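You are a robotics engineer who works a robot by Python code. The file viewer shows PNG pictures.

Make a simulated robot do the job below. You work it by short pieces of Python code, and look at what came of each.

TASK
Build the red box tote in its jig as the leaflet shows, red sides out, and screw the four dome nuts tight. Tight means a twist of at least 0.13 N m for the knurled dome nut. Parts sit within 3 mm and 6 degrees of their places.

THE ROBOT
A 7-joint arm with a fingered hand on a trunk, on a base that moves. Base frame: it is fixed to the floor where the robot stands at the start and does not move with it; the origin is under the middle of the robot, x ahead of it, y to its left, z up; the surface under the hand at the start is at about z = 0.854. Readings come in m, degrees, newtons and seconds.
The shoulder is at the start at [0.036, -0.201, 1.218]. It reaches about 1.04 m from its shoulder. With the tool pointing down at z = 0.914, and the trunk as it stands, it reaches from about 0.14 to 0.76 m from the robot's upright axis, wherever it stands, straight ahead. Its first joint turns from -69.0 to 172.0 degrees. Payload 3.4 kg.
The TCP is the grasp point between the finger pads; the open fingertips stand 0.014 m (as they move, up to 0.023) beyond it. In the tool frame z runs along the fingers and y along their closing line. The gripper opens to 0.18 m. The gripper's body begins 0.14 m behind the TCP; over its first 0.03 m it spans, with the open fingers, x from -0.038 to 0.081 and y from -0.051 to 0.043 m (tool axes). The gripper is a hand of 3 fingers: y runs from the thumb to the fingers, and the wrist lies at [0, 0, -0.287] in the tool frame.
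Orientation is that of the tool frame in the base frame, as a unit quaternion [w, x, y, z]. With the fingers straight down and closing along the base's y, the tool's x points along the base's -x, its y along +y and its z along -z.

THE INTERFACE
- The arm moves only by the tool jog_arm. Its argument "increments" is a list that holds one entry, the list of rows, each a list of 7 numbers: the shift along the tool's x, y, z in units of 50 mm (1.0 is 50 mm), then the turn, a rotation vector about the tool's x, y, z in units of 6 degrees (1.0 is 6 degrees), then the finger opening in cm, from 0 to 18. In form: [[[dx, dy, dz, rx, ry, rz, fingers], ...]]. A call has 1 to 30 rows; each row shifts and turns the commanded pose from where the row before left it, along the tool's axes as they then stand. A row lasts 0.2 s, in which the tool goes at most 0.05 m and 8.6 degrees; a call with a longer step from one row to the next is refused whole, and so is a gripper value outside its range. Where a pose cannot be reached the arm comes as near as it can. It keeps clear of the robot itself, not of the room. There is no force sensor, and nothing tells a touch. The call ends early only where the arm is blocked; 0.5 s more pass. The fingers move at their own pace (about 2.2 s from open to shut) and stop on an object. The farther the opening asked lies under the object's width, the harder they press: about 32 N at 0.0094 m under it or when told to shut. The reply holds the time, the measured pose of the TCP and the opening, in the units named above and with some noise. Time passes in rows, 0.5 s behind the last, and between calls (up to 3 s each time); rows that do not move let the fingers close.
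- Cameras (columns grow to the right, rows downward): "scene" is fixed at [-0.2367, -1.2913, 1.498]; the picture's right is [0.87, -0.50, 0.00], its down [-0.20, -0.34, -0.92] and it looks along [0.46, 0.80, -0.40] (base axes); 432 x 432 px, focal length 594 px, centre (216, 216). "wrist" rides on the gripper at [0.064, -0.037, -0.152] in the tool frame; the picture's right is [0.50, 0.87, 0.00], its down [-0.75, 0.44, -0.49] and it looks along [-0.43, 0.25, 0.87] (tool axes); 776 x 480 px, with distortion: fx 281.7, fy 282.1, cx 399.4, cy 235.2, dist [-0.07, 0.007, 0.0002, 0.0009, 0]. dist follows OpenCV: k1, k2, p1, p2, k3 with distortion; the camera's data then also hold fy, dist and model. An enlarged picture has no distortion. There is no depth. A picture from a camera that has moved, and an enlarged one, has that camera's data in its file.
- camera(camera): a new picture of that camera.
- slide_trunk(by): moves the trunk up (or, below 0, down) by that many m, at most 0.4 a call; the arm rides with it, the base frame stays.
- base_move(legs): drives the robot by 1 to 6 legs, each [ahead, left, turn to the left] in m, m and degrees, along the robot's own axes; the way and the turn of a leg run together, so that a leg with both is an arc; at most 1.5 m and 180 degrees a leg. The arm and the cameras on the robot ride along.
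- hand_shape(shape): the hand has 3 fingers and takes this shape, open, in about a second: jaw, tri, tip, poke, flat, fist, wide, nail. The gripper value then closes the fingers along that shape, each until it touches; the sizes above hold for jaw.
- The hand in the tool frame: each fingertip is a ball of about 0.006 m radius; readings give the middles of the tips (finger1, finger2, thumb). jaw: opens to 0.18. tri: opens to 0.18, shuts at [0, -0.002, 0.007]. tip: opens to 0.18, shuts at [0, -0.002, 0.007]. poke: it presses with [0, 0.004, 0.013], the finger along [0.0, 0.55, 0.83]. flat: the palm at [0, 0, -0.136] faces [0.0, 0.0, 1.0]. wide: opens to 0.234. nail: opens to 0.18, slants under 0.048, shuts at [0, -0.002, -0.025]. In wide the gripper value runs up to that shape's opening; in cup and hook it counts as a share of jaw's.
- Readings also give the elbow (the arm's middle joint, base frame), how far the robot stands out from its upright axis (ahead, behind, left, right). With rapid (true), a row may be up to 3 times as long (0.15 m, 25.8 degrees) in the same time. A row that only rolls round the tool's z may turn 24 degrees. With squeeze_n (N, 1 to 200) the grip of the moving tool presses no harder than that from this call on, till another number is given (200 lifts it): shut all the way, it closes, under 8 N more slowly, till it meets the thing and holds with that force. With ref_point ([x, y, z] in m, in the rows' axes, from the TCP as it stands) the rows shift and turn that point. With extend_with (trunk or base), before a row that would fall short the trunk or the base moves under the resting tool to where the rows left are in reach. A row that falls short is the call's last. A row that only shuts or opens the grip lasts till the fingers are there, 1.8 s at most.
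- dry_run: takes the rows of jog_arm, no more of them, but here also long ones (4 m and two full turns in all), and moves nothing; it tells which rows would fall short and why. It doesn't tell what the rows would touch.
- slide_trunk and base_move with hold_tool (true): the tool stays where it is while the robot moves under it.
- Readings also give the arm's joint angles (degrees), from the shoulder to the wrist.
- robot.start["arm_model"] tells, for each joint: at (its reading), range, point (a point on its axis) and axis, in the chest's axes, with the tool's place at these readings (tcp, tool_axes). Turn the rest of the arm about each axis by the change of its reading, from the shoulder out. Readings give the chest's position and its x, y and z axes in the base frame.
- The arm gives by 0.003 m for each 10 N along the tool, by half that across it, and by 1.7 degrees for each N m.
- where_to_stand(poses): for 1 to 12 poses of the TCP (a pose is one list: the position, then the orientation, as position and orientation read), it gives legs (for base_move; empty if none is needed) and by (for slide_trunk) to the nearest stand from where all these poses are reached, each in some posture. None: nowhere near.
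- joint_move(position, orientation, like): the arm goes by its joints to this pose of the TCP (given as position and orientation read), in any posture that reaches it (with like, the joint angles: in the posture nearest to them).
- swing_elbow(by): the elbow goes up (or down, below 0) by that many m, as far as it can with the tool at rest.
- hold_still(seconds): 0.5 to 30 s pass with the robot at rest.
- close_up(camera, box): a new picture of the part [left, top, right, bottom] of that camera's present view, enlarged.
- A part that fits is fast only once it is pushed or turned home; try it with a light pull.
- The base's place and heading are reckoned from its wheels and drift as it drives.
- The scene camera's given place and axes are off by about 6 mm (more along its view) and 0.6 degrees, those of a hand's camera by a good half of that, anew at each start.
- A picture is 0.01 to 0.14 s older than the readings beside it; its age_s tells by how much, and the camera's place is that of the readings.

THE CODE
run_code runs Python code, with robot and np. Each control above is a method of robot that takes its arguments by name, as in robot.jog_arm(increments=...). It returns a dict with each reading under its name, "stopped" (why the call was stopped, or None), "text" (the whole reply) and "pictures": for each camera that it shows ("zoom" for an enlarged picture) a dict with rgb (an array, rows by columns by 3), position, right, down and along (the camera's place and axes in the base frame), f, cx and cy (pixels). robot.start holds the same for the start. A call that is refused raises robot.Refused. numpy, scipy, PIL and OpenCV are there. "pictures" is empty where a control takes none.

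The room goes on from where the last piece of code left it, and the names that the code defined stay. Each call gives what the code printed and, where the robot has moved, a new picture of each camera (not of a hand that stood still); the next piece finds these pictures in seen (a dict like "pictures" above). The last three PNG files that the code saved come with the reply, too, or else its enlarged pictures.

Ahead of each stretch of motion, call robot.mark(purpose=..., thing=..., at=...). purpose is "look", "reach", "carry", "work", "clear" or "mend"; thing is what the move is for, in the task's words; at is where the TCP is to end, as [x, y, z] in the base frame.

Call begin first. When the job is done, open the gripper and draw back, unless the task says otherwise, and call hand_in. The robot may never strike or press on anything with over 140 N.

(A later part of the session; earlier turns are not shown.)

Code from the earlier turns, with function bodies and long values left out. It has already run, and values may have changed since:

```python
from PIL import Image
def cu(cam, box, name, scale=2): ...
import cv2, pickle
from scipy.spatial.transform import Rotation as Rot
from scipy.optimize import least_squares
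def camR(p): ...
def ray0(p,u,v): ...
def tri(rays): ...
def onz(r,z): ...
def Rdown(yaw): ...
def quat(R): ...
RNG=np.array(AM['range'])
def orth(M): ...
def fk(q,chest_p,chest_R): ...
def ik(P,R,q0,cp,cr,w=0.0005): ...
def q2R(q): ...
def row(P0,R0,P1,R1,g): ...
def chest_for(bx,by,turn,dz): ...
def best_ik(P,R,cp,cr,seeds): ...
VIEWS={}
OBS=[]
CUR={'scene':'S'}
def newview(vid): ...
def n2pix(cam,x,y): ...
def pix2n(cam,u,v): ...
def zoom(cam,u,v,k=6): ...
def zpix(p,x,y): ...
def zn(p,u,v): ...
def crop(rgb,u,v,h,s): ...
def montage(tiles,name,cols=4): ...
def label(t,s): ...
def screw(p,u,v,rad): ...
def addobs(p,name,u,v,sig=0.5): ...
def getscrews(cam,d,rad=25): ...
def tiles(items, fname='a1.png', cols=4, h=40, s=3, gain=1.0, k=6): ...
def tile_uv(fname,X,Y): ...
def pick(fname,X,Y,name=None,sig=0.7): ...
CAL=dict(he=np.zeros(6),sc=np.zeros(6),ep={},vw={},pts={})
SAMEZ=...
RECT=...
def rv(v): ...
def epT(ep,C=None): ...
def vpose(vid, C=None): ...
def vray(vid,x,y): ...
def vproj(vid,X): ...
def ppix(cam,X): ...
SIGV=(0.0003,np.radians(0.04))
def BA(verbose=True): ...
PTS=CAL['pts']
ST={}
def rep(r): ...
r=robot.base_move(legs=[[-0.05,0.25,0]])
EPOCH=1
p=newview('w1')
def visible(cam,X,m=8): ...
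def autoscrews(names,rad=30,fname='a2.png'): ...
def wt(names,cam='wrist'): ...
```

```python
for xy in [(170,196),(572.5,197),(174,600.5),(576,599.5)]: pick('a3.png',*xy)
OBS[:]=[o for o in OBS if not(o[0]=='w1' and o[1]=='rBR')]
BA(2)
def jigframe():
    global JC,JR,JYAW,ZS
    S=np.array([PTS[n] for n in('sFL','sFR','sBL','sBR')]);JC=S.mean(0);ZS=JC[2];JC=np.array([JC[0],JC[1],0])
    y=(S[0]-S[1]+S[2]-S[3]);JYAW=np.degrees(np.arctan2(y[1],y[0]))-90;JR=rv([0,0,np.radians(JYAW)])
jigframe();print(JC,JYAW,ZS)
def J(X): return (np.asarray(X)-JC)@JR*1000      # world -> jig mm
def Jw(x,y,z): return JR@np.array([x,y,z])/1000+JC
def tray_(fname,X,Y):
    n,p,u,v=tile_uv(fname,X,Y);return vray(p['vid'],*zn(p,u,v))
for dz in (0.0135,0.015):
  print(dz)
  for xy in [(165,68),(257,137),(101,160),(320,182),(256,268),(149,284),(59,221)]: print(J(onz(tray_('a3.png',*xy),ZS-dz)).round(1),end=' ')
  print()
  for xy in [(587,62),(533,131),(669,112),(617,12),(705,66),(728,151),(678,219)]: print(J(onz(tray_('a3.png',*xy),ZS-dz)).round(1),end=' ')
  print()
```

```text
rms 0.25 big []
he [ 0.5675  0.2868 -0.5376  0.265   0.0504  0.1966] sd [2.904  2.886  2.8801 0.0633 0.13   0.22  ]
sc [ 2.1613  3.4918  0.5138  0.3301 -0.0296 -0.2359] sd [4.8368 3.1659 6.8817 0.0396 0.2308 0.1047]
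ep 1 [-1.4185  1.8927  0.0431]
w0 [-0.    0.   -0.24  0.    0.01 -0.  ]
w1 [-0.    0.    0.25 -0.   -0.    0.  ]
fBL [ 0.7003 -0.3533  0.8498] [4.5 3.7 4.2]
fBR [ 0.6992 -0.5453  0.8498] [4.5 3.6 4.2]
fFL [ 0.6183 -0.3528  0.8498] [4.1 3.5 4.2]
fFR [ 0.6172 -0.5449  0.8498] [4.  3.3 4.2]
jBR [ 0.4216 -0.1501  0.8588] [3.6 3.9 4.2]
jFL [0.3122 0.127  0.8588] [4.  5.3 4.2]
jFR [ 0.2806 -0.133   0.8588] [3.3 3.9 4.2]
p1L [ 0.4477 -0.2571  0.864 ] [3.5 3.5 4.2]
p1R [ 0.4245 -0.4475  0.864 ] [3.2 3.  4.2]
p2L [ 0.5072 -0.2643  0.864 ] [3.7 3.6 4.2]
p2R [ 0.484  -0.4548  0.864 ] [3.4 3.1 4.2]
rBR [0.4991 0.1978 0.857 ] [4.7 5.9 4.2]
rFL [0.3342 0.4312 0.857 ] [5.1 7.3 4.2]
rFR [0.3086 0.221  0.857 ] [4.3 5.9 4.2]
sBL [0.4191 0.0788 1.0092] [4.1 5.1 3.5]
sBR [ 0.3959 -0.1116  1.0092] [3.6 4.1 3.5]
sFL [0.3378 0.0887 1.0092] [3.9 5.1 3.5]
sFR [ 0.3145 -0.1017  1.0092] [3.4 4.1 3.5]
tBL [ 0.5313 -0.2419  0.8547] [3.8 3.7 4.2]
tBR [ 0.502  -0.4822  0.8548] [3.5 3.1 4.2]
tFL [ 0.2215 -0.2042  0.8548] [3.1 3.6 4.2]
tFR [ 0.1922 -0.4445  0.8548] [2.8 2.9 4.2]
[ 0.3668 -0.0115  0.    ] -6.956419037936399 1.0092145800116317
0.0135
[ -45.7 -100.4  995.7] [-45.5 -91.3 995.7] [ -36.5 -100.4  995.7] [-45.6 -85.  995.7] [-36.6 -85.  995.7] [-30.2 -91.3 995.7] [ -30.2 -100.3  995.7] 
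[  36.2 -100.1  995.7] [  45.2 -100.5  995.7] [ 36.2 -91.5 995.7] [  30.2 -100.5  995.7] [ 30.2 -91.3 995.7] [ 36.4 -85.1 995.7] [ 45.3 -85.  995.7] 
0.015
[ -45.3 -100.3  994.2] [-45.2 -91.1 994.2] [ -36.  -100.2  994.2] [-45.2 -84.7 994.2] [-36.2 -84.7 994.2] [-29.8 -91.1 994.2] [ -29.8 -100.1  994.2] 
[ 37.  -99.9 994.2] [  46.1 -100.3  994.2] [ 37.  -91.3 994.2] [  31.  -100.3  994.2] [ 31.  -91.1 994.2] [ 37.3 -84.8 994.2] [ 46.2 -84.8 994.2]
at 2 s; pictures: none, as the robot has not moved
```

```python
def sray(u,v): return vray('S',(u/2-697.0)/3418.3,(v/2-466.6)/3418.3)
def w0ray(u,v): return vray('w0',(u+401.0)/685.4,(v+12.3)/685.4)
for nm,a,b in [('s2 far',(145,107),(543,350)),('s1 far',(240,213),(479,291)),('back far',(292,89),(479,379)),('front far',(470,70),(404,412))]:
    X,e=tri([sray(*a),w0ray(*b)]);print(nm,X,J(X).round(1),np.round(e,4))
for nm,a in [('s2 far',(145,107)),('s2 near',(210,176)),('s1 far',(240,213)),('s1 near',(310,289)),('back near',(476,277)),('front near',(664,252)),('div far',(675,70))]:
    X=onz(sray(*a),0.990);print(nm,X,J(X).round(1))
r=ST['last'];cp=np.array(r['chest position'])+[0,0,0.15];cr=orth(np.array(r['chest axes']).T)
qa=np.array(r['joint angles'])
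for P in [(0.325,0.265,1.08),(0.325,0.265,1.12)]:
    qb,m,e=best_ik(np.array(P),Rdown(83),cp,cr,[np.array([90,30,-80,80,-100,90,90])]);print(qb)
    for s in np.linspace(0,1,9):
        p,R,el=fk(qa+(qb-qa)*s,cp,cr);print(round(s,2),p,R[:,2].round(2),el)
```

```text
s2 far [0.3562 0.4051 0.9823] [-61.  412.2 982.3] [0.0002 0.0002]
s1 far [0.3439 0.3035 0.982 ] [-60.9 309.9 982. ] [0.0003 0.0003]
back far [0.3959 0.3996 0.9831] [-21.  411.5 983.1] [0.0001 0.0001]
front far [0.4457 0.3958 0.9825] [ 29.  413.8 982.5] [0.0002 0.0002]
s2 far [0.3473 0.3792 0.99  ] [-66.7 385.4 990. ]
s2 near [0.3397 0.3115 0.99  ] [-66.1 317.3 990. ]
s1 far [0.3347 0.2776 0.99  ] [-66.9 283.1 990. ]
s1 near [0.3268 0.2104 0.99  ] [-66.6 215.4 990. ]
back near [0.3656 0.1997 0.99  ] [-26.8 209.5 990. ]
front near [0.4139 0.196  0.99  ] [ 21.5 211.7 990. ]
div far [0.4836 0.3438 0.99  ] [ 72.8 366.8 990. ]
[ 102.2679   24.6373 -100.3165  113.6525  -84.778    80.8251   94.7961]
0.0 [ 0.306  -0.0857  1.2634] [-0.  0. -1.] [ 0.0156 -0.2949  1.5492]
0.12 [ 0.309  -0.0937  1.2277] [ 0.03  0.17 -0.98] [-0.0052 -0.3263  1.4742]
0.25 [ 0.321  -0.0654  1.1884] [ 0.04  0.33 -0.94] [ 0.0069 -0.3397  1.397 ]
0.38 [ 0.3376 -0.0062  1.1575] [ 0.01  0.45 -0.89] [ 0.0495 -0.3344  1.332 ]
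0.5 [0.3493 0.072  1.1395] [-0.05  0.51 -0.86] [ 0.1143 -0.3113  1.2909]
0.62 [0.3486 0.1532 1.1302] [-0.12  0.49 -0.86] [ 0.1893 -0.2722  1.2808]
0.75 [0.3361 0.2206 1.1201] [-0.16  0.39 -0.91] [ 0.2606 -0.2196  1.303 ]
0.88 [0.3227 0.2604 1.1023] [-0.12  0.22 -0.97] [ 0.3158 -0.1568  1.3527]
1.0 [0.325 0.265 1.08 ] [-0. -0. -1.] [ 0.3458 -0.0872  1.4209]
[106.5956  24.977  -98.8973 113.4435 -79.8396  82.4121  93.7902]
0.0 [ 0.306  -0.0857  1.2634] [-0.  0. -1.] [ 0.0156 -0.2949  1.5492]
0.12 [ 0.3087 -0.0915  1.2329] [ 0.04  0.18 -0.98] [-0.0063 -0.3262  1.4747]
0.25 [ 0.3211 -0.062   1.1997] [ 0.05  0.34 -0.94] [ 0.0061 -0.3396  1.3981]
0.38 [ 0.3382 -0.0028  1.1755] [ 0.02  0.47 -0.88] [ 0.0499 -0.3346  1.3347]
0.5 [0.3502 0.0744 1.164 ] [-0.04  0.53 -0.85] [ 0.1163 -0.3119  1.2968]
0.62 [0.3493 0.1542 1.1603] [-0.11  0.51 -0.85] [ 0.192  -0.2731  1.2915]
0.75 [0.3367 0.2205 1.1545] [-0.15  0.41 -0.9 ] [ 0.2626 -0.221   1.3194]
0.88 [0.3232 0.26   1.1399] [-0.12  0.23 -0.96] [ 0.315  -0.1585  1.3751]
1.0 [0.325 0.265 1.12 ] [ 0.  0. -1.] [ 0.3399 -0.0892  1.4485]
at 2 s; pictures: none, as the robot has not moved
```

```python
def w2o(P,R=None):
    Re,te=epT(EPOCH);p=Re.T@(np.asarray(P)-te)
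    return p if R is None else (p,Re.T@R)
def o2w(P,R=None):
    Re,te=epT(EPOCH);p=Re@np.asarray(P)+te
    return p if R is None else (p,Re@R)
r=robot.slide_trunk(by=0.15);rep(r)
newview('w2')
autoscrews(['tFL','tFR','tBL','tBR','jFR','jBR','jFL','jBL','rFR','rBR'],40,'a1.png')
tiles(wt(['sFR','sBR','sFL','sBL']),'a3.png',cols=4,h=40,s=3,gain=1.3)
P,R=w2o(Jw(-61,275,1090),Rdown(90+JYAW))
r=robot.joint_move(position=P.tolist(),orientation=quat(R),like=[103,25,-100,113,-84,81,95]);rep(r);print(P,quat(R))
CMD=[P,R];GAP=18.0
newview('w3');
```

```text
{'clock': 4.7, 'position': [0.3074, -0.0869, 1.2609], 'orientation': [-0.001, 0.0, 1.0, 0.001], 'finger_gap': 0.1801, 'joint angles': [2.2, 132.2, -0.1, 116.9, -50.5, 74.2, 110.5], 'robot x, y, heading': [-0.0504, 0.2482, -0.2], 'stopped': None} tips [[0.083, 0.0481, 0.0072], [-0.0832, 0.0483, 0.0072], [0.0002, -0.0961, 0.0068]] chest [-0.0459, 0.2409, 1.3687]
Traceback (most recent call last):
  File "code20", line 13, in <module>
    r=robot.joint_move(position=P.tolist(),orientation=quat(R),like=[103,25,-100,113,-84,81,95]);rep(r);print(P,quat(R))
Refused: it found no way there; nothing moved
at 5 s; pictures: scene, wrist, a1.png, a3.png
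```

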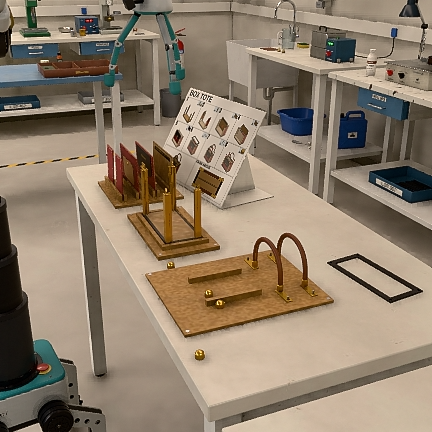

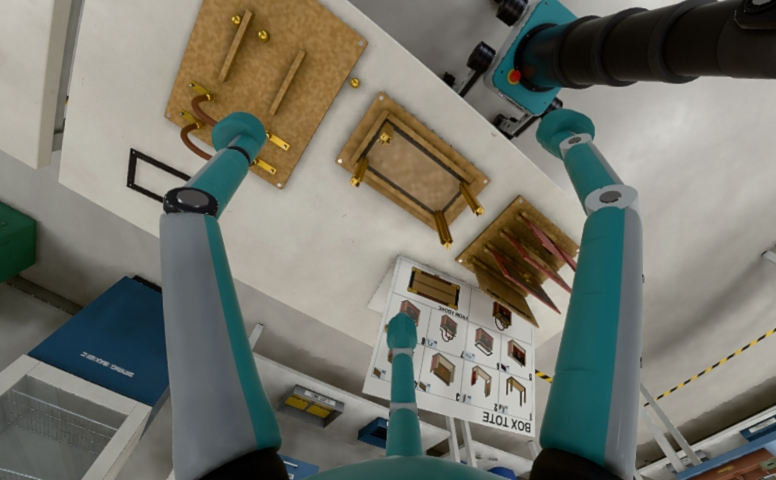

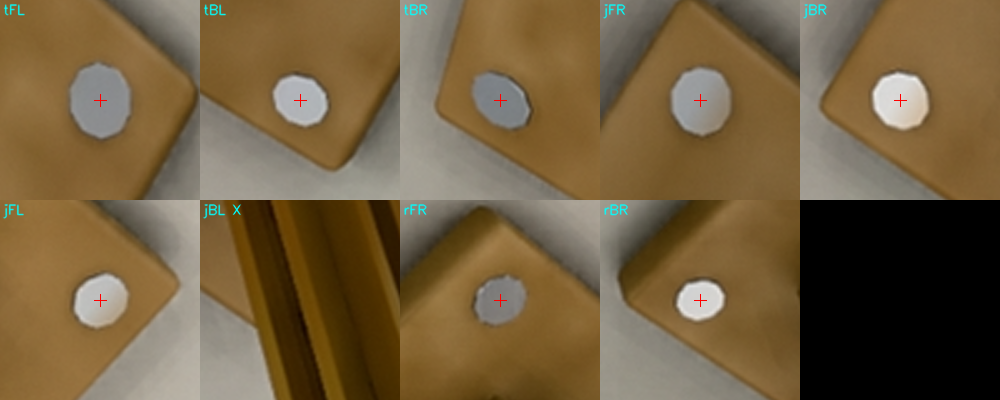

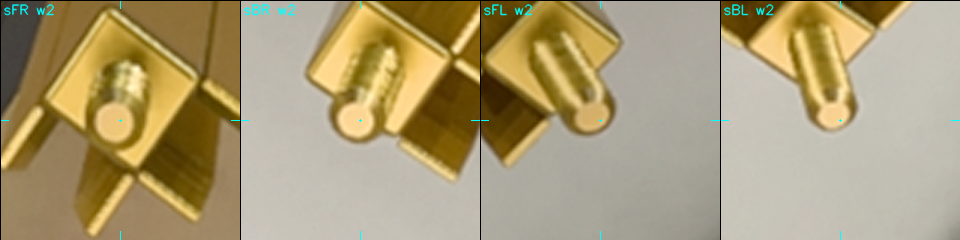

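```python
for xy in [(112.5,121),(356,120),(591.5,118),(833,116)]: pick('a3.png',*xy)
BA(1);jigframe();print(JC,JYAW,ZS)
r=ST['last'];print(r['text']);cp=np.array(r['chest position']);cr=orth(np.array(r['chest axes']).T)
qa=np.array(r['joint angles']);Pc=np.array(r['position']);Rc=q2R(r['orientation'])
P,R=w2o(Jw(-61,275,1090),Rdown(90+JYAW))
qb,e=ik(P,R,np.array([103,25,-100,113,-84,81,95.]),cp,cr);print(qb,e)
for s in np.linspace(0,1,9):
    p,R_,el=fk(qa+(qb-qa)*s,cp,cr);print(round(s,2),p,R_[:,2].round(2),el)
for n in (1,4):
    rows=[row(Pc,Rc,P,R,5)]
    print(robot.dry_run(increments=[rows])['text'])
    break
```

```text
rms 0.29 big []
he [ 0.13   -0.223  -1.0901  0.2747  0.0601  0.2151] sd [2.8402 2.8049 2.8583 0.0569 0.1293 0.2206]
sc [ 1.9623  2.6109  5.5546  0.3301 -0.0257 -0.2233] sd [4.8241 2.9579 3.9208 0.0385 0.2317 0.1048]
ep 1 [-1.3184  0.8558  0.0199]
[ 0.3661 -0.014   0.    ] -6.97378993035089 1.0106459148950302
clock: 4.7
position: [0.3074, -0.0869, 1.2609]
orientation: [-0.001, 0.0, 1.0, 0.001]
finger_gap: 0.1801
shape: jaw
fingertips: [[0.083, 0.0481, 0.0072], [-0.0832, 0.0483, 0.0072], [0.0002, -0.0961, 0.0068]]
joint angles: [2.2, 132.2, -0.1, 116.9, -50.5, 74.2, 110.5]
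elbow: [-0.0073, -0.2376, 1.6297]
trunk travel left (down, up): [-0.475, 0.067]
robot x, y, heading: [-0.0504, 0.2482, -0.2]
stands out: [0.449, 0.271, 0.263, 0.578]
chest position: [-0.0459, 0.2409, 1.3687]
chest axes: [[1.0, -0.0007, -0.0038], [0.0007, 1.0, 0.0052], [0.0038, -0.0052, 1.0]]
[ 100.6204   24.9412 -100.8615  108.98    -82.984    80.9195   89.5183] 1.0114584115132583e-06
0.0 [ 0.3058 -0.0801  1.2642] [ 0. -0. -1.] [-0.0058 -0.2385  1.6286]
0.12 [ 0.3036 -0.1064  1.2378] [ 0.06  0.17 -0.98] [-0.0427 -0.294   1.5505]
0.25 [ 0.3113 -0.0918  1.1974] [ 0.08  0.34 -0.94] [-0.0425 -0.3281  1.4617]
0.38 [ 0.3283 -0.0394  1.1604] [ 0.06  0.48 -0.88] [-0.0049 -0.3387  1.3802]
0.5 [0.3447 0.0388 1.1366] [-0.02  0.55 -0.83] [ 0.0626 -0.3258  1.3224]
0.62 [0.3505 0.1252 1.1251] [-0.11  0.54 -0.84] [ 0.1459 -0.2908  1.2989]
0.75 [0.344  0.2009 1.117 ] [-0.16  0.44 -0.89] [ 0.2281 -0.2367  1.313 ]
0.88 [0.335  0.2503 1.1045] [-0.14  0.25 -0.96] [ 0.293  -0.1674  1.3602]
1.0 [0.3403 0.2654 1.09  ] [ 0.  0. -1.] [ 0.3288 -0.0875  1.4294]
would fall short: row 1 (row 1: joint 1, 2 at its end (1 is at the shoulder); short by 0.07 m and 14.0 degrees; another posture of the arm reaches the last pose; with extend_with the robot looks for a place from which the rows are in reach)
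fingertips at the last pose, as now bent (base frame): [[0.283, 0.19, 1.085], [0.303, 0.355, 1.085], [0.436, 0.255, 1.085]]
at 5 s; pictures: scene, wrist
```

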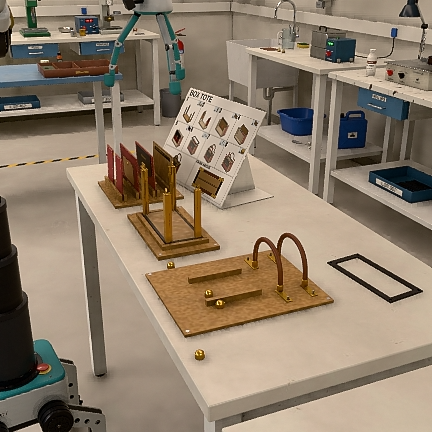

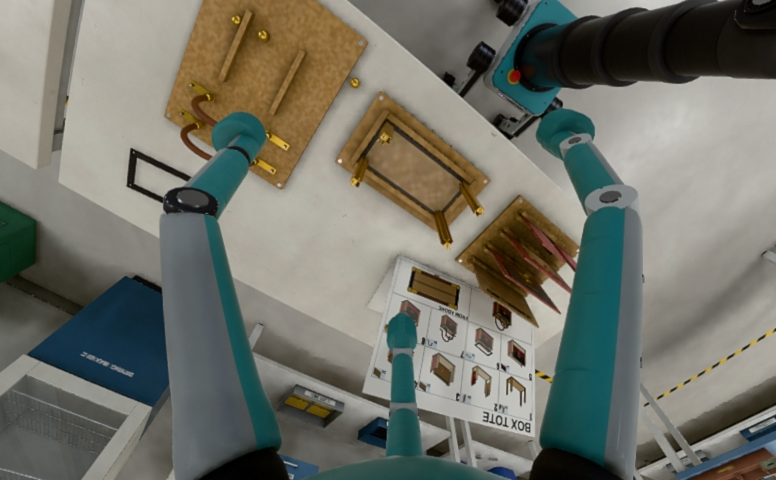

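```python
done=False
for seed in ([80,28,-90,110,-100,85,95],[60,22,-70,110,-110,100,100],[120,22,-110,110,-70,70,90]):
    qb,e=ik(P,R,np.array(seed,float),cp,cr,w=0.01);print(qb.round(),e,fk(qb,cp,cr)[2])
    try:
        r=robot.joint_move(position=P.tolist(),orientation=quat(R),like=qb.tolist());rep(r);done=True;break
    except robot.Refused as ex: print('refused',ex)
if done:
    CMD=[P,R];GAP=18.0;newview('w3');print(P,quat(R))
```

```text
[ 88.  26. -86. 109. -91.  94.  90.] 0.0005591096843120947 [ 0.3323 -0.0908  1.356 ]
refused it found no way there; nothing moved
[  71.   22.  -67.  109. -102.  110.   88.] 0.0006718935620319201 [ 0.3231 -0.072   1.2619]
refused it found no way there; nothing moved
[ 113.   22. -116.  109.  -74.   68.   87.] 0.00021775763860486531 [ 0.3157 -0.0685  1.5015]
refused it found no way there; nothing moved
at 5 s; pictures: scene, wrist
```

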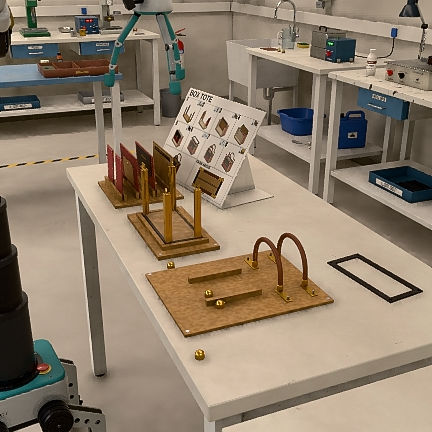

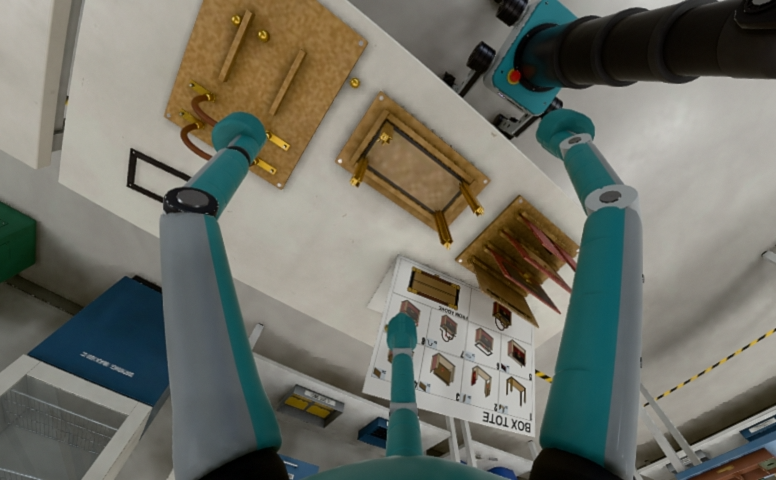

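```python
def dry(wps,start=None):
    P0,R0=start or (Pc,Rc);rows=[]
    for P1,R1 in wps: rows.append(row(P0,R0,P1,R1,5));P0,R0=np.array(P1),R1
    return robot.dry_run(increments=[rows])['text'].split('\n')[0]
print(dry([((0.31,-0.09,1.09),Rdown(0)),(P,R)]))
print(dry([((0.31,-0.09,1.09),Rdown(83)),(P,R)]))
print(dry([((0.42,0.0,1.09),Rdown(40)),(P,R)]))
print(dry([((0.34,0.1,1.12),Rdown(83))]))
print(dry([((0.34,0.18,1.12),Rdown(83))]))
# self-motion of the arm at the present pose: how do the joints go as the elbow sinks?
q=qa.copy()
for zt in (1.6,1.55,1.5,1.45,1.4,1.35,1.3):
    def f(x):
        p,Rr,el=fk(x,cp,cr)
        return np.r_[(p-Pc)*1000,np.degrees(Rot.from_matrix(Rc.T@Rr).as_rotvec())*3,(el[2]-zt)*100,(x-q)*0.001]
    s=least_squares(f,q,bounds=(RNG[:,0],RNG[:,1]));q=s.x;print(zt,q.round(),fk(q,cp,cr)[2])
```

```text
would fall short: row 2 (row 2: joint 1, 2 at its end (1 is at the shoulder); short by 0.071 m and 16.0 degrees; another posture of the arm reaches the last pose; with extend_with the robot looks for a place from which the rows are in reach)
would fall short: row 2 (row 2: joint 1, 2 at its end (1 is at the shoulder); short by 0.069 m and 0.0 degrees; another posture of the arm reaches the last pose; with extend_with the robot looks for a place from which the rows are in reach)
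would fall short: row 2 (row 2: joint 1, 2 at its end (1 is at the shoulder); short by 0.079 m and 12.0 degrees; another posture of the arm reaches the last pose; with extend_with the robot looks for a place from which the rows are in reach)
every row is in reach
every row is in reach
1.6 [  1. 126.   4. 116. -55.  79. 113.] [-0.0004 -0.2617  1.6   ]
1.55 [ -4. 117.  15. 115. -61.  87. 119.] [ 0.0146 -0.2919  1.55  ]
1.5 [-14. 109.  31. 115. -66.  96. 123.] [ 0.0337 -0.3114  1.5   ]
1.45 [-39. 103.  61. 114. -71. 104. 127.] [ 0.0565 -0.3214  1.45  ]
1.4 [-66. 102.  92. 114. -74. 110. 129.] [ 0.0741 -0.3228  1.4156]
1.35 [-66. 102.  92. 114. -74. 110. 129.] [ 0.0734 -0.3231  1.4154]
1.3 [-66. 102.  92. 114. -74. 110. 129.] [ 0.0727 -0.3233  1.4151]
at 5 s; pictures: scene, wrist
```

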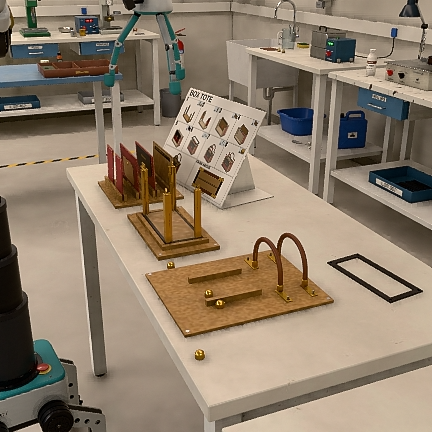

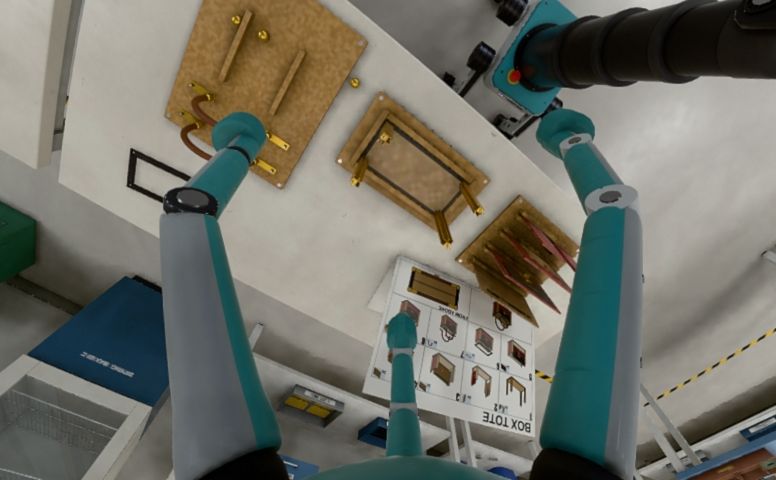

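```python
done=False
for (jy,z,yaw) in ((275,1130,83),(275,1180,83),(220,1150,83),(150,1170,83),(150,1170,50),(50,1200,50),(0,1220,30)):
    P,R=w2o(Jw(-61,jy,z),Rdown(yaw))
    qb,m,e=best_ik(P,R,cp,cr,[np.array([90,40,-80,110,-90,90,90])]);print(jy,z,yaw,qb.round(),round(e,3),fk(qb,cp,cr)[2])
    try:
        r=robot.joint_move(position=P.tolist(),orientation=quat(R),like=qb.tolist());rep(r);done=True;break
    except robot.Refused as ex: print('refused',ex)
if done:
    CMD=[P,R];GAP=18.0;newview('w3');print(P,quat(R))
```

```text
275 1130 83 [ 108.   25. -103.  109.  -77.   80.   88.] 0.0 [ 0.3193 -0.0869  1.4714]
refused it found no way there; nothing moved
275 1180 83 [ 114.   25. -103.  108.  -70.   81.   85.] 0.001 [ 0.3051 -0.0875  1.5105]
refused it found no way there; nothing moved
220 1150 83 [ 111.   34. -104.  114.  -75.   82.   84.] 0.004 [ 0.2902 -0.1409  1.4812]
refused it found no way there; nothing moved
150 1170 83 [ 117.   45. -108.  119.  -73.   83.   77.] 0.005 [ 0.2385 -0.2032  1.4939]
refused it found no way there; nothing moved
150 1170 50 [ 117.   45. -108.  119.  -73.   83.  110.] 0.001 [ 0.2387 -0.2034  1.4932]
refused it found no way there; nothing moved
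50 1200 50 [ 128.   61. -115.  122.  -71.   88.   97.] 0.0 [ 0.1486 -0.2751  1.4891]
{'clock': 10.7, 'position': [0.3131, 0.042, 1.1998], 'orientation': [0.0, -0.421, 0.907, -0.001], 'finger_gap': 0.1801, 'joint angles': [124.2, 60.3, -110.4, 122.3, -71.3, 89.8, 99.2], 'robot x, y, heading': [-0.0503, 0.2482, -0.2], 'stopped': None} tips [[0.083, 0.0481, 0.0072], [-0.0832, 0.0483, 0.0072], [0.0002, -0.0961, 0.0068]] chest [-0.045, 0.24, 1.3695]
[0.3129 0.042  1.2   ] [0.0, -0.4224606825194925, 0.9063812507577397, 0.0]
at 11 s; pictures: scene, wrist
```

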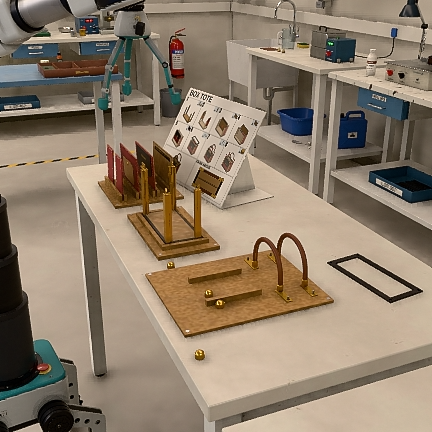

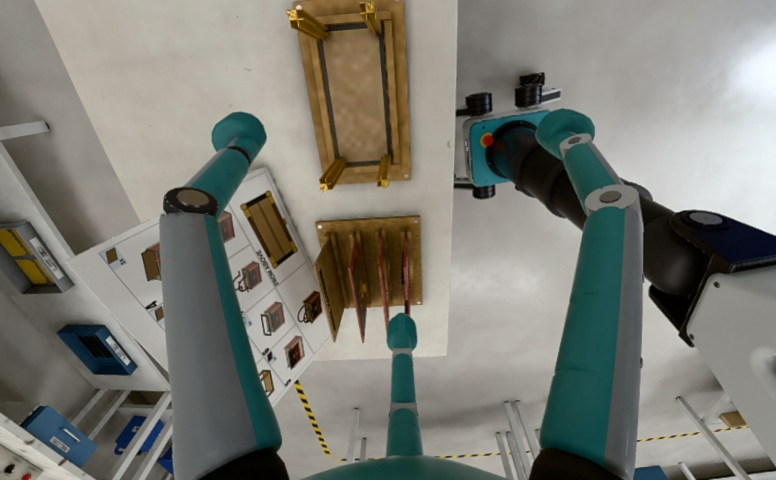

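```python
PTS['rBL']=PTS['rFL']+PTS['rBR']-PTS['rFR']
SCREWS=['tFL','tFR','tBL','tBR','jFR','jBR','jFL','jBL','rFR','rBR','rFL','rBL']
autoscrews(SCREWS,30,'a1.png')
tiles(wt(['sFR','sBR','sFL','sBL']),'a3.png',cols=4,h=40,s=3,gain=1.3)
def yawof(R): return np.degrees(np.arctan2(-R[1,0],-R[0,0]))
def plan(segs,v=0.035,w=8.0,ease=True):
    """segs: list of dict(P=world pos,R=world rot,g=gap cm or None,v=,n=,turn=signed yaw change); returns rows and the end state"""
    P0,R0=CMD[0].copy(),CMD[1].copy();g0=GAP;rows=[]
    for S in segs:
        P1,R1=w2o(S['P'] if S.get('P') is not None else o2w(P0),S['R'] if S.get('R') is not None else o2w(P0,R0)[1])
        g1=S.get('g',g0);rvv=Rot.from_matrix(R0.T@R1).as_rotvec();turn=0.0
        if 'turn' in S:
            turn=np.radians(S['turn']);rvv=Rot.from_matrix((rv([0,0,turn])@R0).T@R1).as_rotvec()
        L=np.linalg.norm(P1-P0);A=np.degrees(np.linalg.norm(rvv)+abs(turn))
        e=S.get('ease',ease);k=1.25 if e else 1.0
        n=S.get('n') or max(1,int(np.ceil(k*max(L/S.get('v',v),A/S.get('w',w))-1e-6)))
        wt_=np.ones(n)
        if e and n>=3:
            wt_=np.minimum(1,np.minimum(np.arange(n)+0.8,n-np.arange(n)-0.2)/max(1.0,0.22*n+0.4))
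        s=np.cumsum(wt_)/wt_.sum();Pa,Ra=P0,R0
        for i,si in enumerate(s):
            Pb=P0+(P1-P0)*si+np.array([0,0,S.get('arc',0)*np.sin(np.pi*si)]);Rb=rv([0,0,turn*si])@R0@rv(rvv*si)
            rows.append(row(Pa,Ra,Pb,Rb,g1 if not S.get('gramp') else g0+(g1-g0)*si));Pa,Ra=Pb,Rb
        P0,R0,g0=P1,R1,g1
    return rows,[P0,R0],g0
def meas(r=None):
    r=r or ST['last'];return o2w(np.array(r['position']),q2R(r['orientation']))
def go(segs,check=True,quiet=False,**kw):
    global CMD,GAP
    pk={k:kw.pop(k) for k in ('v','w','ease') if k in kw}
    rows,end,g=plan(segs,**pk)
    if check:
        rr=rows if len(rows)<=30 else None
        if rr is None:
            Pa,Ra=CMD;poses=[];Pb,Rb=Pa,Ra
            for x in rows:
                Pb=Pb+Rb@np.array(x[:3])*0.05;Rb=Rb@rv(np.radians(np.array(x[3:6])*6));poses.append((Pb,Rb))
            idx=np.unique(np.linspace(0,len(poses)-1,28).round().astype(int));rr=[]
            for i in idx: rr.append(row(Pa,Ra,*poses[i],g));Pa,Ra=poses[i]
        t=robot.dry_run(increments=[rr])['text']
        if not t.startswith('every row'): print('NOT MOVED:',t);return None
    for i in range(0,len(rows),30):
        r=robot.jog_arm(increments=[rows[i:i+30]],**kw)
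        ST['last']=r
        if r['stopped']: print('STOPPED',r['text']);CMD=[np.array(r['position']),q2R(r['orientation'])];GAP=g;return r
    CMD=end;GAP=g
    if not quiet: status(r)
    return r
def status(r=None):
    r=r or ST['last'];Pm,Rm=meas(r);Pw,Rw=o2w(*CMD)
    print('t',r['clock'],'jig',J(Pm).round(1),'yaw',round(yawof(Rm)-JYAW,2),'err mm',((Pm-Pw)@JR*1000).round(1),'err deg',(np.degrees(Rot.from_matrix(Rm@Rw.T).as_rotvec())@JR).round(2),'gap',r['finger_gap'],'q',r['joint angles'],'\n   tips',(np.array(r['fingertips'])*1000).round(1).tolist(),'base',r['robot x, y, heading'],'chest',r['chest position'])
def RJ(yaw): return Rdown(yaw+JYAW)
status()
```

```text
t 10.7 jig [ -60.8   50.  1199.8] yaw 56.79 err mm [ 0.2 -0.  -0.2] err deg [-0.1  -0.06 -0.18] gap 0.1801 q [124.2, 60.3, -110.4, 122.3, -71.3, 89.8, 99.2] 
   tips [[83.0, 48.1, 7.2], [-83.2, 48.3, 7.2], [0.2, -96.1, 6.8]] base [-0.0503, 0.2482, -0.2] chest [-0.045, 0.24, 1.3695]
at 11 s; pictures: a1.png, a3.png
```

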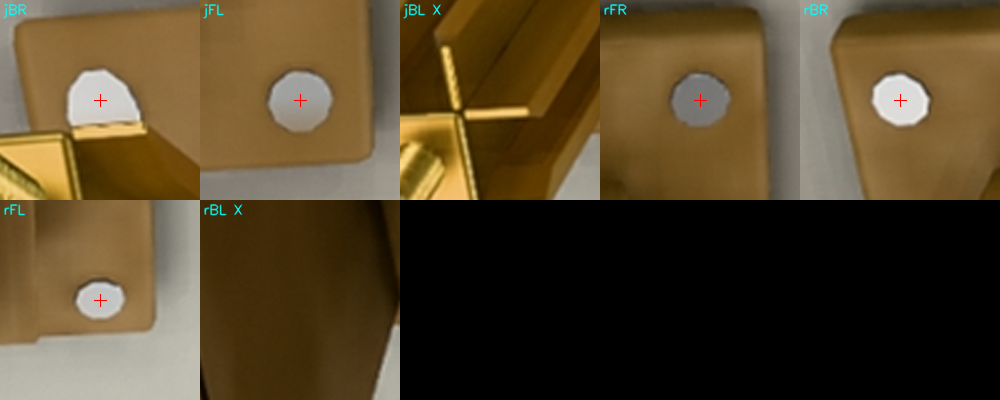

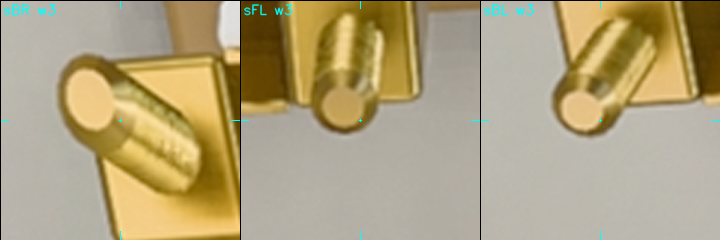

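```python
for xy in [(90.5,97),(344.5,107.5),(581,111)]: pick('a3.png',*xy)
def drop(vid,*names): OBS[:]=[o for o in OBS if not(o[0]==vid and o[1] in names)]
drop('w3','jBR')
BA(1);jigframe();print(JC,JYAW,ZS)
ZOOMS={}
def show(cam,X,fname,k=6,s=1,gain=1.0,uv=None,marks=None,lines=None):
    u,v=uv or ppix(cam,X);p=zoom(cam,u,v,k);im=p['rgb']
    if gain!=1: im=(255*(im/255.)**(1/gain)).astype(np.uint8)
    if s!=1: im=cv2.warpAffine(im,np.array([[s,0,0],[0,s,0]],float),(int(im.shape[1]*s),int(im.shape[0]*s)),flags=cv2.INTER_CUBIC)
    im=np.ascontiguousarray(im)
    def px(X): return np.array(zpix(p,*vproj(p['vid'],X)))*s
    for M in (marks or []):
        a=px(M);cv2.circle(im,(int(a[0]*16),int(a[1]*16)),24,(0,255,255),-1,cv2.LINE_AA,4)
    for A,B in (lines or []):
        a,b=px(A),px(B);cv2.line(im,(int(a[0]*16),int(a[1]*16)),(int(b[0]*16),int(b[1]*16)),(0,255,0),1,cv2.LINE_AA,4)
    Image.fromarray(im).save(fname);ZOOMS[fname]=(p,s);return p
def zray(fname,X,Y):
    p,s=ZOOMS[fname];return vray(p['vid'],*zn(p,X/s,Y/s))
show('wrist',Jw(-40,300,960),'a1.png',k=5,s=1.5,gain=1.5)
show('scene',Jw(-50,320,935),'a2.png',k=6,s=2,gain=1.3)
```

```text
rms 0.32 big []
he [-0.5452  0.824  -0.4857  0.221   0.0581  0.2618] sd [0.6463 1.5257 2.4687 0.0492 0.1214 0.2086]
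sc [ 2.2998  2.4876  6.3031  0.3465  0.0196 -0.2134] sd [4.6358 2.7941 3.4018 0.0366 0.2186 0.0995]
ep 1 [-1.2527  0.8407  0.0028]
[ 0.3678 -0.014   0.    ] -7.014665374007265 1.0108437923909166
at 11 s; pictures: a1.png, a2.png
```

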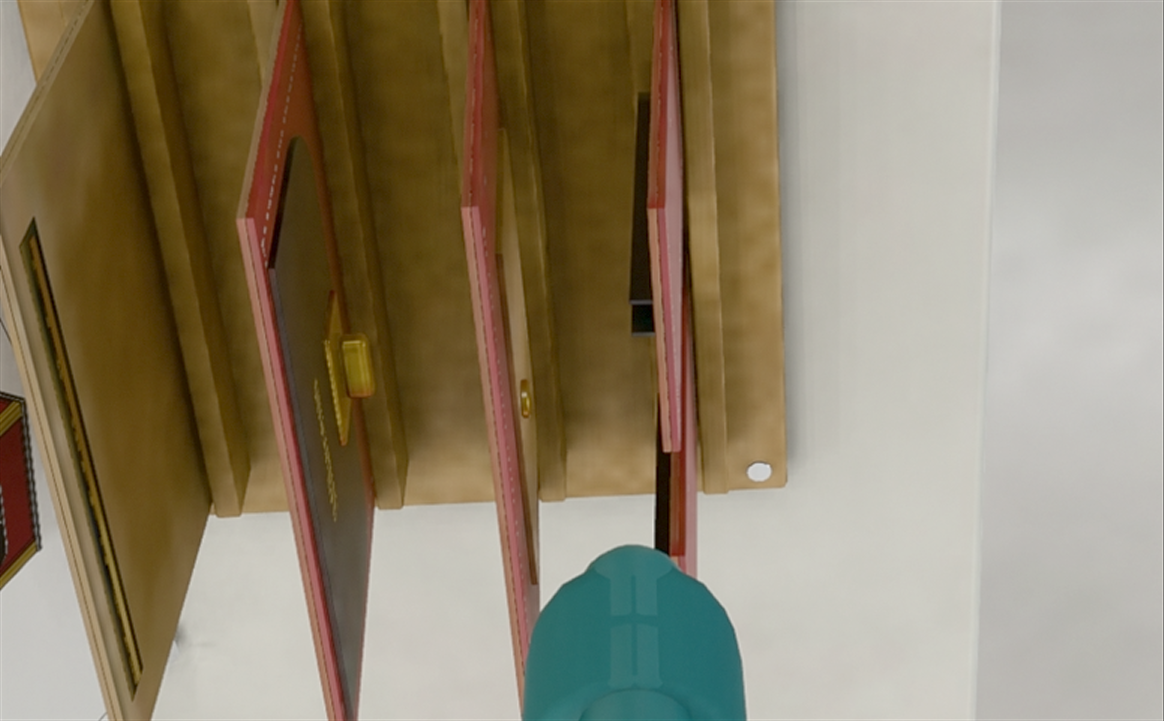

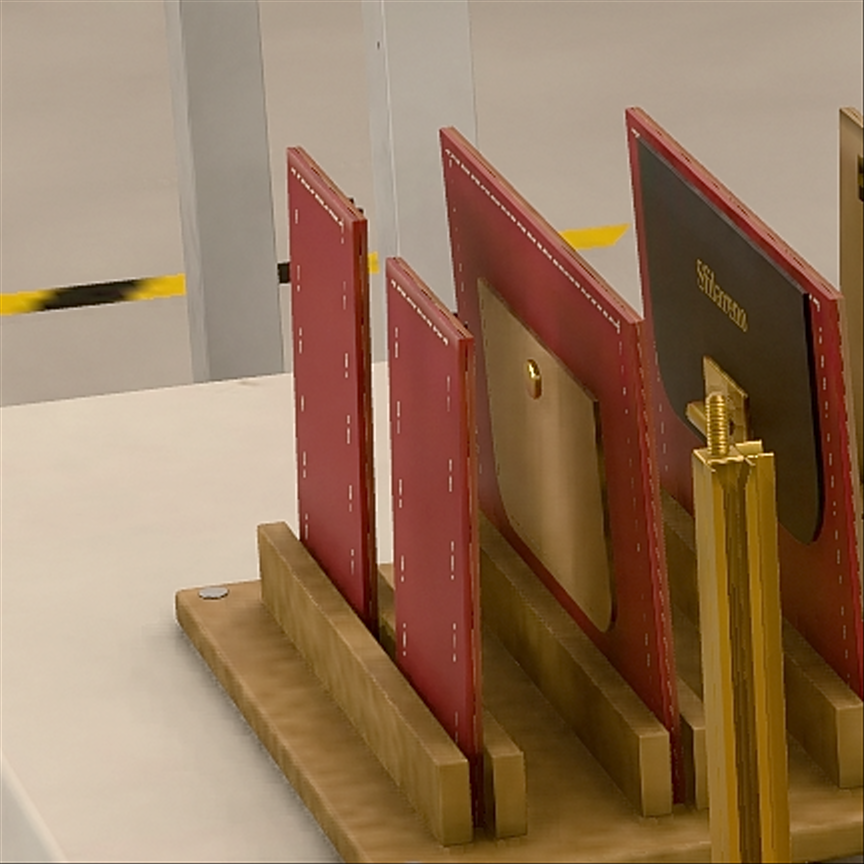

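```python
for nm,a,b in [('s1 near',(655.5,208),(467,337)),('s1 far',(671.5,451),(395,259)),('back near',(469,207),(634,321)),('front near',(245,219),(834,297))]:
    X,e=tri([zray('a1.png',*a),zray('a2.png',*b)]);print(nm,J(X).round(1),np.round(e,4))
    if nm=='s1 near': zt=X[2]
for a in [(647,208),(664,208),(663,451),(680,451),(630,302),(632,334),(651,302)]: print(a,J(onz(zray('a1.png',*a),zt)).round(1))
r=go([dict(P=Jw(-61,275,1035),R=RJ(90),g=3.2)])
newview('w4')
```

```text
s1 near [-59.9 240.8 983.3] [0.0001 0.0001]
s1 far [-60.  311.1 982.5] [0.0005 0.0005]
back near [-19.8 238.3 983.1] [0.0003 0.0003]
front near [ 29.5 238.4 983.2] [0.0001 0.0001]
(647, 208) [-58.2 240.7 983.3]
(664, 208) [-61.9 241.  983.3]
(663, 451) [-58.4 310.5 983.3]
(680, 451) [-62.4 310.8 983.3]
(630, 302) [-53.1 266.2 983.3]
(632, 334) [-53.  275.3 983.3]
(651, 302) [-57.8 266.5 983.3]
t 13.3 jig [ -61.9  276.2 1036.4] yaw 89.96 err mm [-0.9  1.2  1.4] err deg [-0.02  0.32 -0.04] gap 0.0298 q [102.7, 21.5, -111.8, 108.2, -83.7, 70.5, 90.4] 
   tips [[15.0, 9.1, 5.1], [-15.8, 9.9, 5.7], [0.2, -17.0, 6.0]] base [-0.0503, 0.2482, -0.2] chest [-0.044, 0.2427, 1.3711]
at 13 s; pictures: scene, wrist
```

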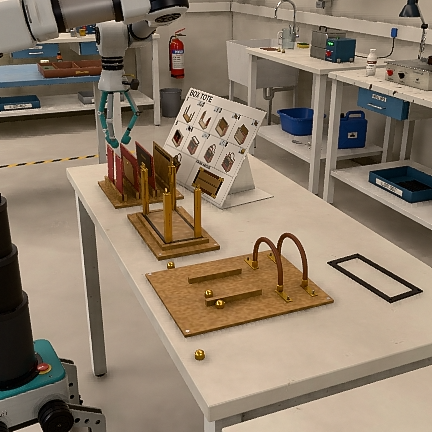

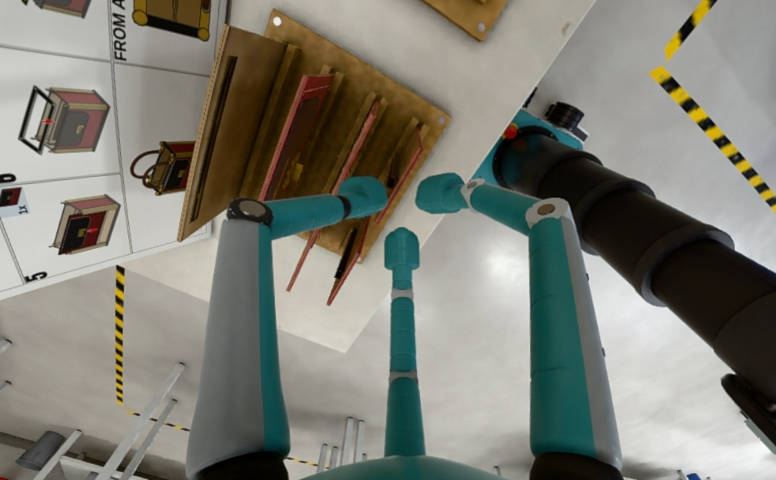

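```python
print(VIEWS['w4']['pos'],VIEWS['w4']['R'].T.ravel())
p=newview('w4');print(VIEWS['w4']['pos'],VIEWS['w4']['R'].T.ravel())
autoscrews(SCREWS,30,'a3.png')
Pm,Rm=meas();tips=[Pm+Rm@np.array(t) for t in ST['last']['fingertips']]
show('scene',Jw(-61,275,1040),'a1.png',k=6,s=2,gain=1.3,marks=tips+[Pm])
show('wrist',None,'a2.png',k=3.5,s=1.5,gain=1.3,uv=(400,215),marks=tips+[Pm])
```

```text
[0.3722 0.1981 1.1856] [-0.9213 -0.3887  0.0048 -0.3359  0.8023  0.4935 -0.1957  0.453  -0.8697]
[0.3722 0.1981 1.1856] [-0.9213 -0.3887  0.0048 -0.3359  0.8023  0.4935 -0.1957  0.453  -0.8697]
at 13 s; pictures: a3.png, a1.png, a2.png
```

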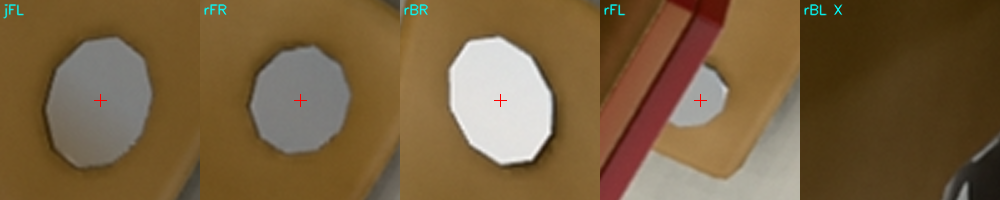

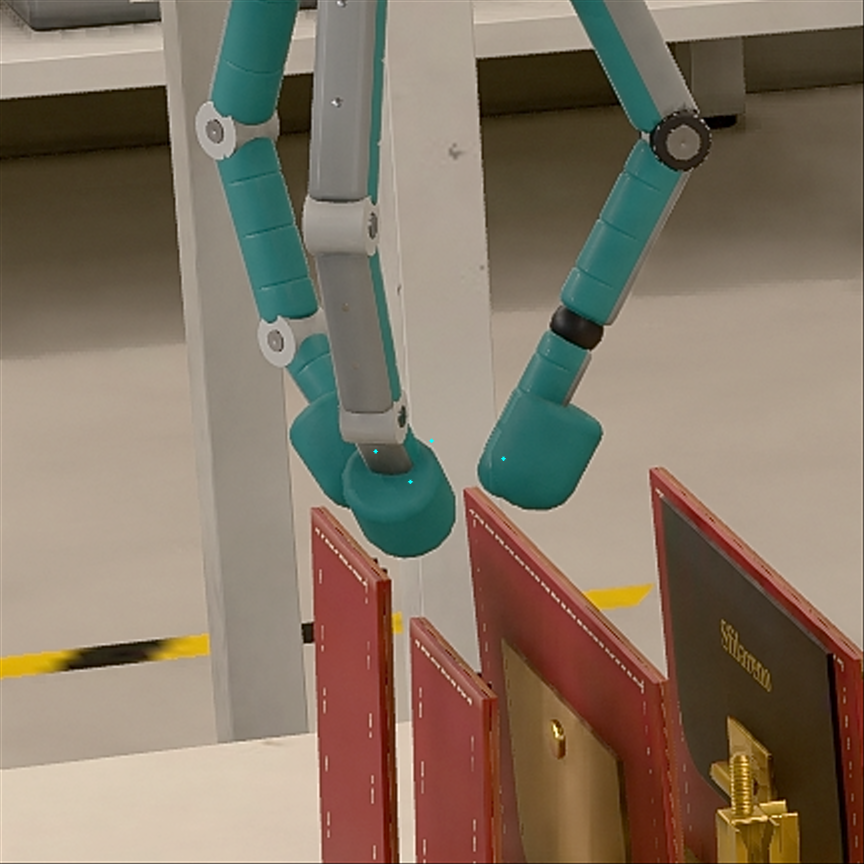

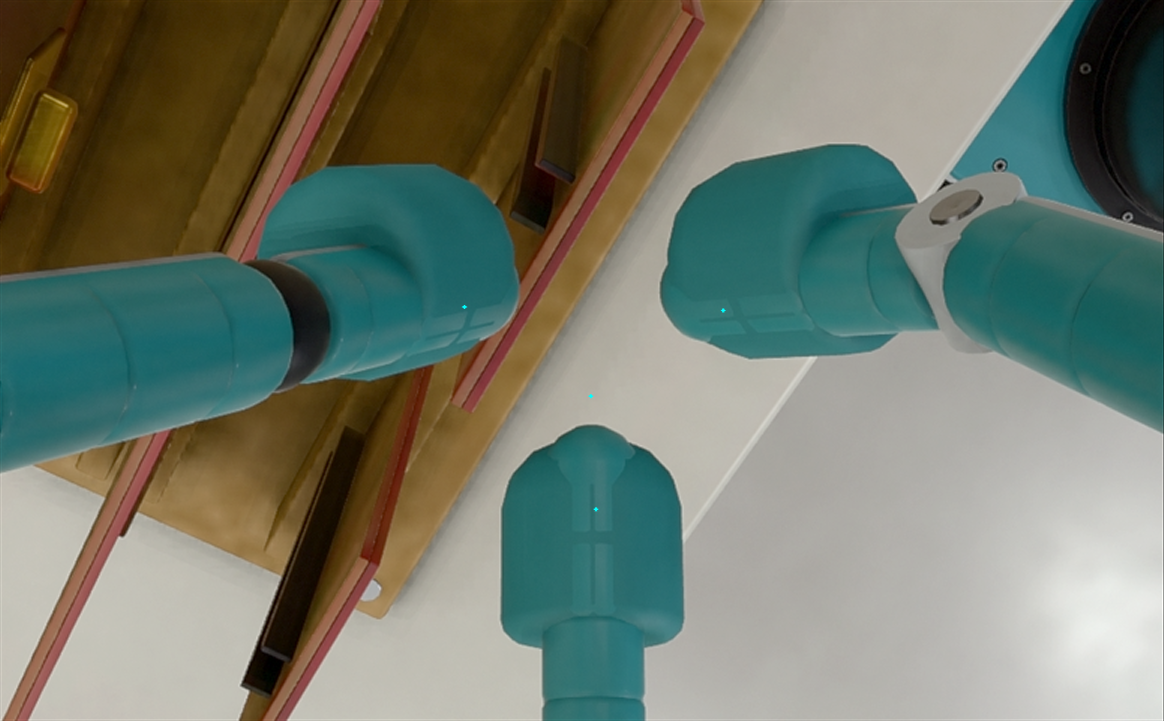

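```python
drop('w4','rFL')
import inspect
ZPRIOR=[('tFL',0.8545,0.001)]
def BA(verbose=True):
    names=sorted({o[1] for o in OBS}); vids=sorted({o[0] for o in OBS if o[0]!='S'});eps=sorted({VIEWS[v]['epoch'] for v in vids}-{0})
    for n in names:
        if n not in CAL['pts']:
            rs=[vray(o[0],o[2],o[3]) for o in OBS if o[1]==n]
            if len(rs)>1: CAL['pts'][n]=tri(rs)[0]
    names=[n for n in names if n in CAL['pts']]
    def unpack(x):
        C=dict(he=x[:6],sc=x[6:12],ep={},vw={},pts={});i=12
        for e in eps: C['ep'][e]=x[i:i+3];i+=3
        for v in vids: C['vw'][v]=x[i:i+6];i+=6
        for n in names: C['pts'][n]=x[i:i+3];i+=3
        return C
    x0=np.concatenate([CAL['he'],CAL['sc']]+[CAL['ep'].get(e,np.zeros(3)) for e in eps]+[CAL['vw'].get(v,np.zeros(6)) for v in vids]+[CAL['pts'][n] for n in names])
    ob=[o for o in OBS if o[1] in names]
    oxy=np.array([[o[2],o[3]] for o in ob]);osg=np.array([o[4] for o in ob])[:,None]
    allv=vids+['S'];iv=np.array([allv.index(o[0]) for o in ob]);ip=np.array([names.index(o[1]) for o in ob])
    def f(x):
        C=unpack(x);ps=[vpose(v,C) for v in allv];pp=np.array([a for a,b in ps]);RR=np.array([b for a,b in ps]);X=x[-3*len(names):].reshape(-1,3)
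        c=np.einsum('ni,nij->nj',X[ip]-pp[iv],RR[iv])
        r=[((c[:,:2]/c[:,2:]-oxy)/osg).ravel()]
        r+=[C['he'][:3]/0.003,C['he'][3:]/np.radians(0.35),C['sc'][:3]/0.007,C['sc'][3:]/np.radians(0.6)]
        for e in eps: r.append(C['ep'][e]/[0.02,0.02,0.03])
        for v in vids: r+=[C['vw'][v][:3]/SIGV[0],C['vw'][v][3:]/SIGV[1]]
        for n,z,sg in ZPRIOR: r.append([(C['pts'][n][2]-z)/sg])
        for G in SAMEZ:
            z=np.array([C['pts'][n][2] for n in G if n in names])
            if len(z)>1: r.append((z-z.mean())/0.0001)
        for G in RECT:
            for i in range(4):
                a,b,c_=G[i-1],G[i],G[(i+1)%4]
                if a in names and b in names and c_ in names:
                    u=C['pts'][a]-C['pts'][b];w=C['pts'][c_]-C['pts'][b]
                    r.append([u@w/max(np.linalg.norm(u),np.linalg.norm(w))/0.0001])
        return np.concatenate(r)
    s=least_squares(f,x0,x_scale=1e-3,loss='soft_l1',f_scale=2.0,max_nfev=25)
    C=unpack(s.x)
    for k in ('he','sc'): CAL[k]=C[k]
    for k in ('ep','vw','pts'): CAL[k].update(C[k])
    sd=np.sqrt(np.diag(np.linalg.pinv(s.jac.T@s.jac)));D=unpack(sd);jigframe()
    if verbose:
        r=s.fun[:2*len(ob)].reshape(-1,2);print('rms',np.sqrt((r**2).mean()).round(2),'big',[(o[0],o[1],np.round(e,1).tolist()) for o,e in zip(ob,r) if np.abs(e).max()>2.5])
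        sc=np.r_[[1000]*3,[57.3]*3]
        print('he',(C['he']*sc).round(2),'sd',(D['he']*sc).round(2),'| JC',JC,round(JYAW,2),round(ZS,4))
        for e in eps: print('ep',e,C['ep'][e]*[1000,1000,57.3])
        for v in (vids if verbose>1 else vids[-1:]): print(v,(C['vw'][v]*sc).round(2))
        if verbose>2:
            for n in names: print(n,C['pts'][n],J(C['pts'][n]).round(1),(D['pts'][n]*1000).round(1))
BA(3)
show('wrist',Jw(-55,245,930),'a1.png',k=5,s=1.5,gain=1.5)
show('scene',Jw(-50,250,920),'a2.png',k=6,s=2,gain=1.5)
```

```text
rms 0.36 big []
he [-1.14  0.78 -0.09  0.26  0.02  0.3 ] sd [0.57 0.89 1.15 0.04 0.09 0.15] | JC [ 0.3688 -0.0129  0.    ] -7.05 1.0088
ep 1 [-1.2122  2.0508  0.019 ]
w0 [-0.    0.   -0.55 -0.03  0.01 -0.  ]
w1 [ 0.22 -0.06 -0.06 -0.04 -0.01  0.02]
w2 [-0.24  0.05  0.41  0.02 -0.01 -0.01]
w3 [ 0.04  0.01 -0.26  0.01  0.05 -0.04]
w4 [-0.02  0.    0.47  0.   -0.    0.03]
fBL [ 0.7013 -0.3553  0.8496] [ 372.  -298.9  849.6] [1.3 1.7 1. ]
fBR [ 0.6999 -0.5472  0.8496] [ 394.2 -489.5  849.6] [1.7 1.8 1. ]
fFL [ 0.6194 -0.3547  0.8496] [ 290.6 -308.4  849.6] [1.2 1.4 1. ]
fFR [ 0.618  -0.5466  0.8496] [ 312.8 -499.   849.6] [1.6 1.6 1. ]
jBR [ 0.4232 -0.1517  0.8585] [  71.  -131.1  858.5] [0.7 0.9 1. ]
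jFL [0.3144 0.1253 0.8585] [-71.  130.5 858.5] [1.1 0.8 1. ]
jFR [ 0.2823 -0.1343  0.8585] [ -70.9 -131.1  858.5] [0.6 0.6 1. ]
p1L [ 0.4491 -0.2587  0.8638] [ 109.9 -234.   863.8] [0.8 0.9 1. ]
p1R [ 0.4256 -0.4489  0.8638] [ 109.9 -425.8  863.8] [1.1 1.  1. ]
p2L [ 0.5086 -0.266   0.8638] [ 169.8 -234.   863.8] [0.9 1.1 1. ]
p2R [ 0.4851 -0.4563  0.8638] [ 169.8 -425.8  863.8] [1.2 1.2 1. ]
rBR [0.5012 0.1958 0.8567] [105.7 223.4 856.7] [1.4 1.2 1. ]
rFL [0.3369 0.4292 0.8567] [-85.9 434.8 856.7] [1.9 1.3 1. ]
rFR [0.311  0.2193 0.8567] [-85.9 223.4 856.7] [1.3 1.  1. ]
sBL [0.4212 0.0772 1.0088] [  40.9   95.9 1008.8] [1. 1. 1.]
sBR [ 0.3977 -0.1131  1.0088] [  41.   -95.9 1008.8] [0.7 0.8 1. ]
sFL [0.34   0.0873 1.0087] [ -40.9   95.9 1008.7] [1.  0.9 1. ]
sFR [ 0.3164 -0.1031  1.0088] [ -41.   -95.9 1008.8] [0.6 0.7 1. ]
tBL [ 0.5327 -0.2437  0.8545] [ 190.9 -208.9  854.5] [0.9 1.1 1. ]
tBR [ 0.503  -0.4838  0.8545] [ 190.9 -450.8  854.5] [1.2 1.2 1. ]
tFL [ 0.2231 -0.2054  0.8545] [-121.  -208.9  854.5] [0.5 0.5 0.9]
tFR [ 0.1934 -0.4455  0.8545] [-121.  -450.8  854.5] [1.  0.8 1. ]
at 13 s; pictures: a1.png, a2.png
```

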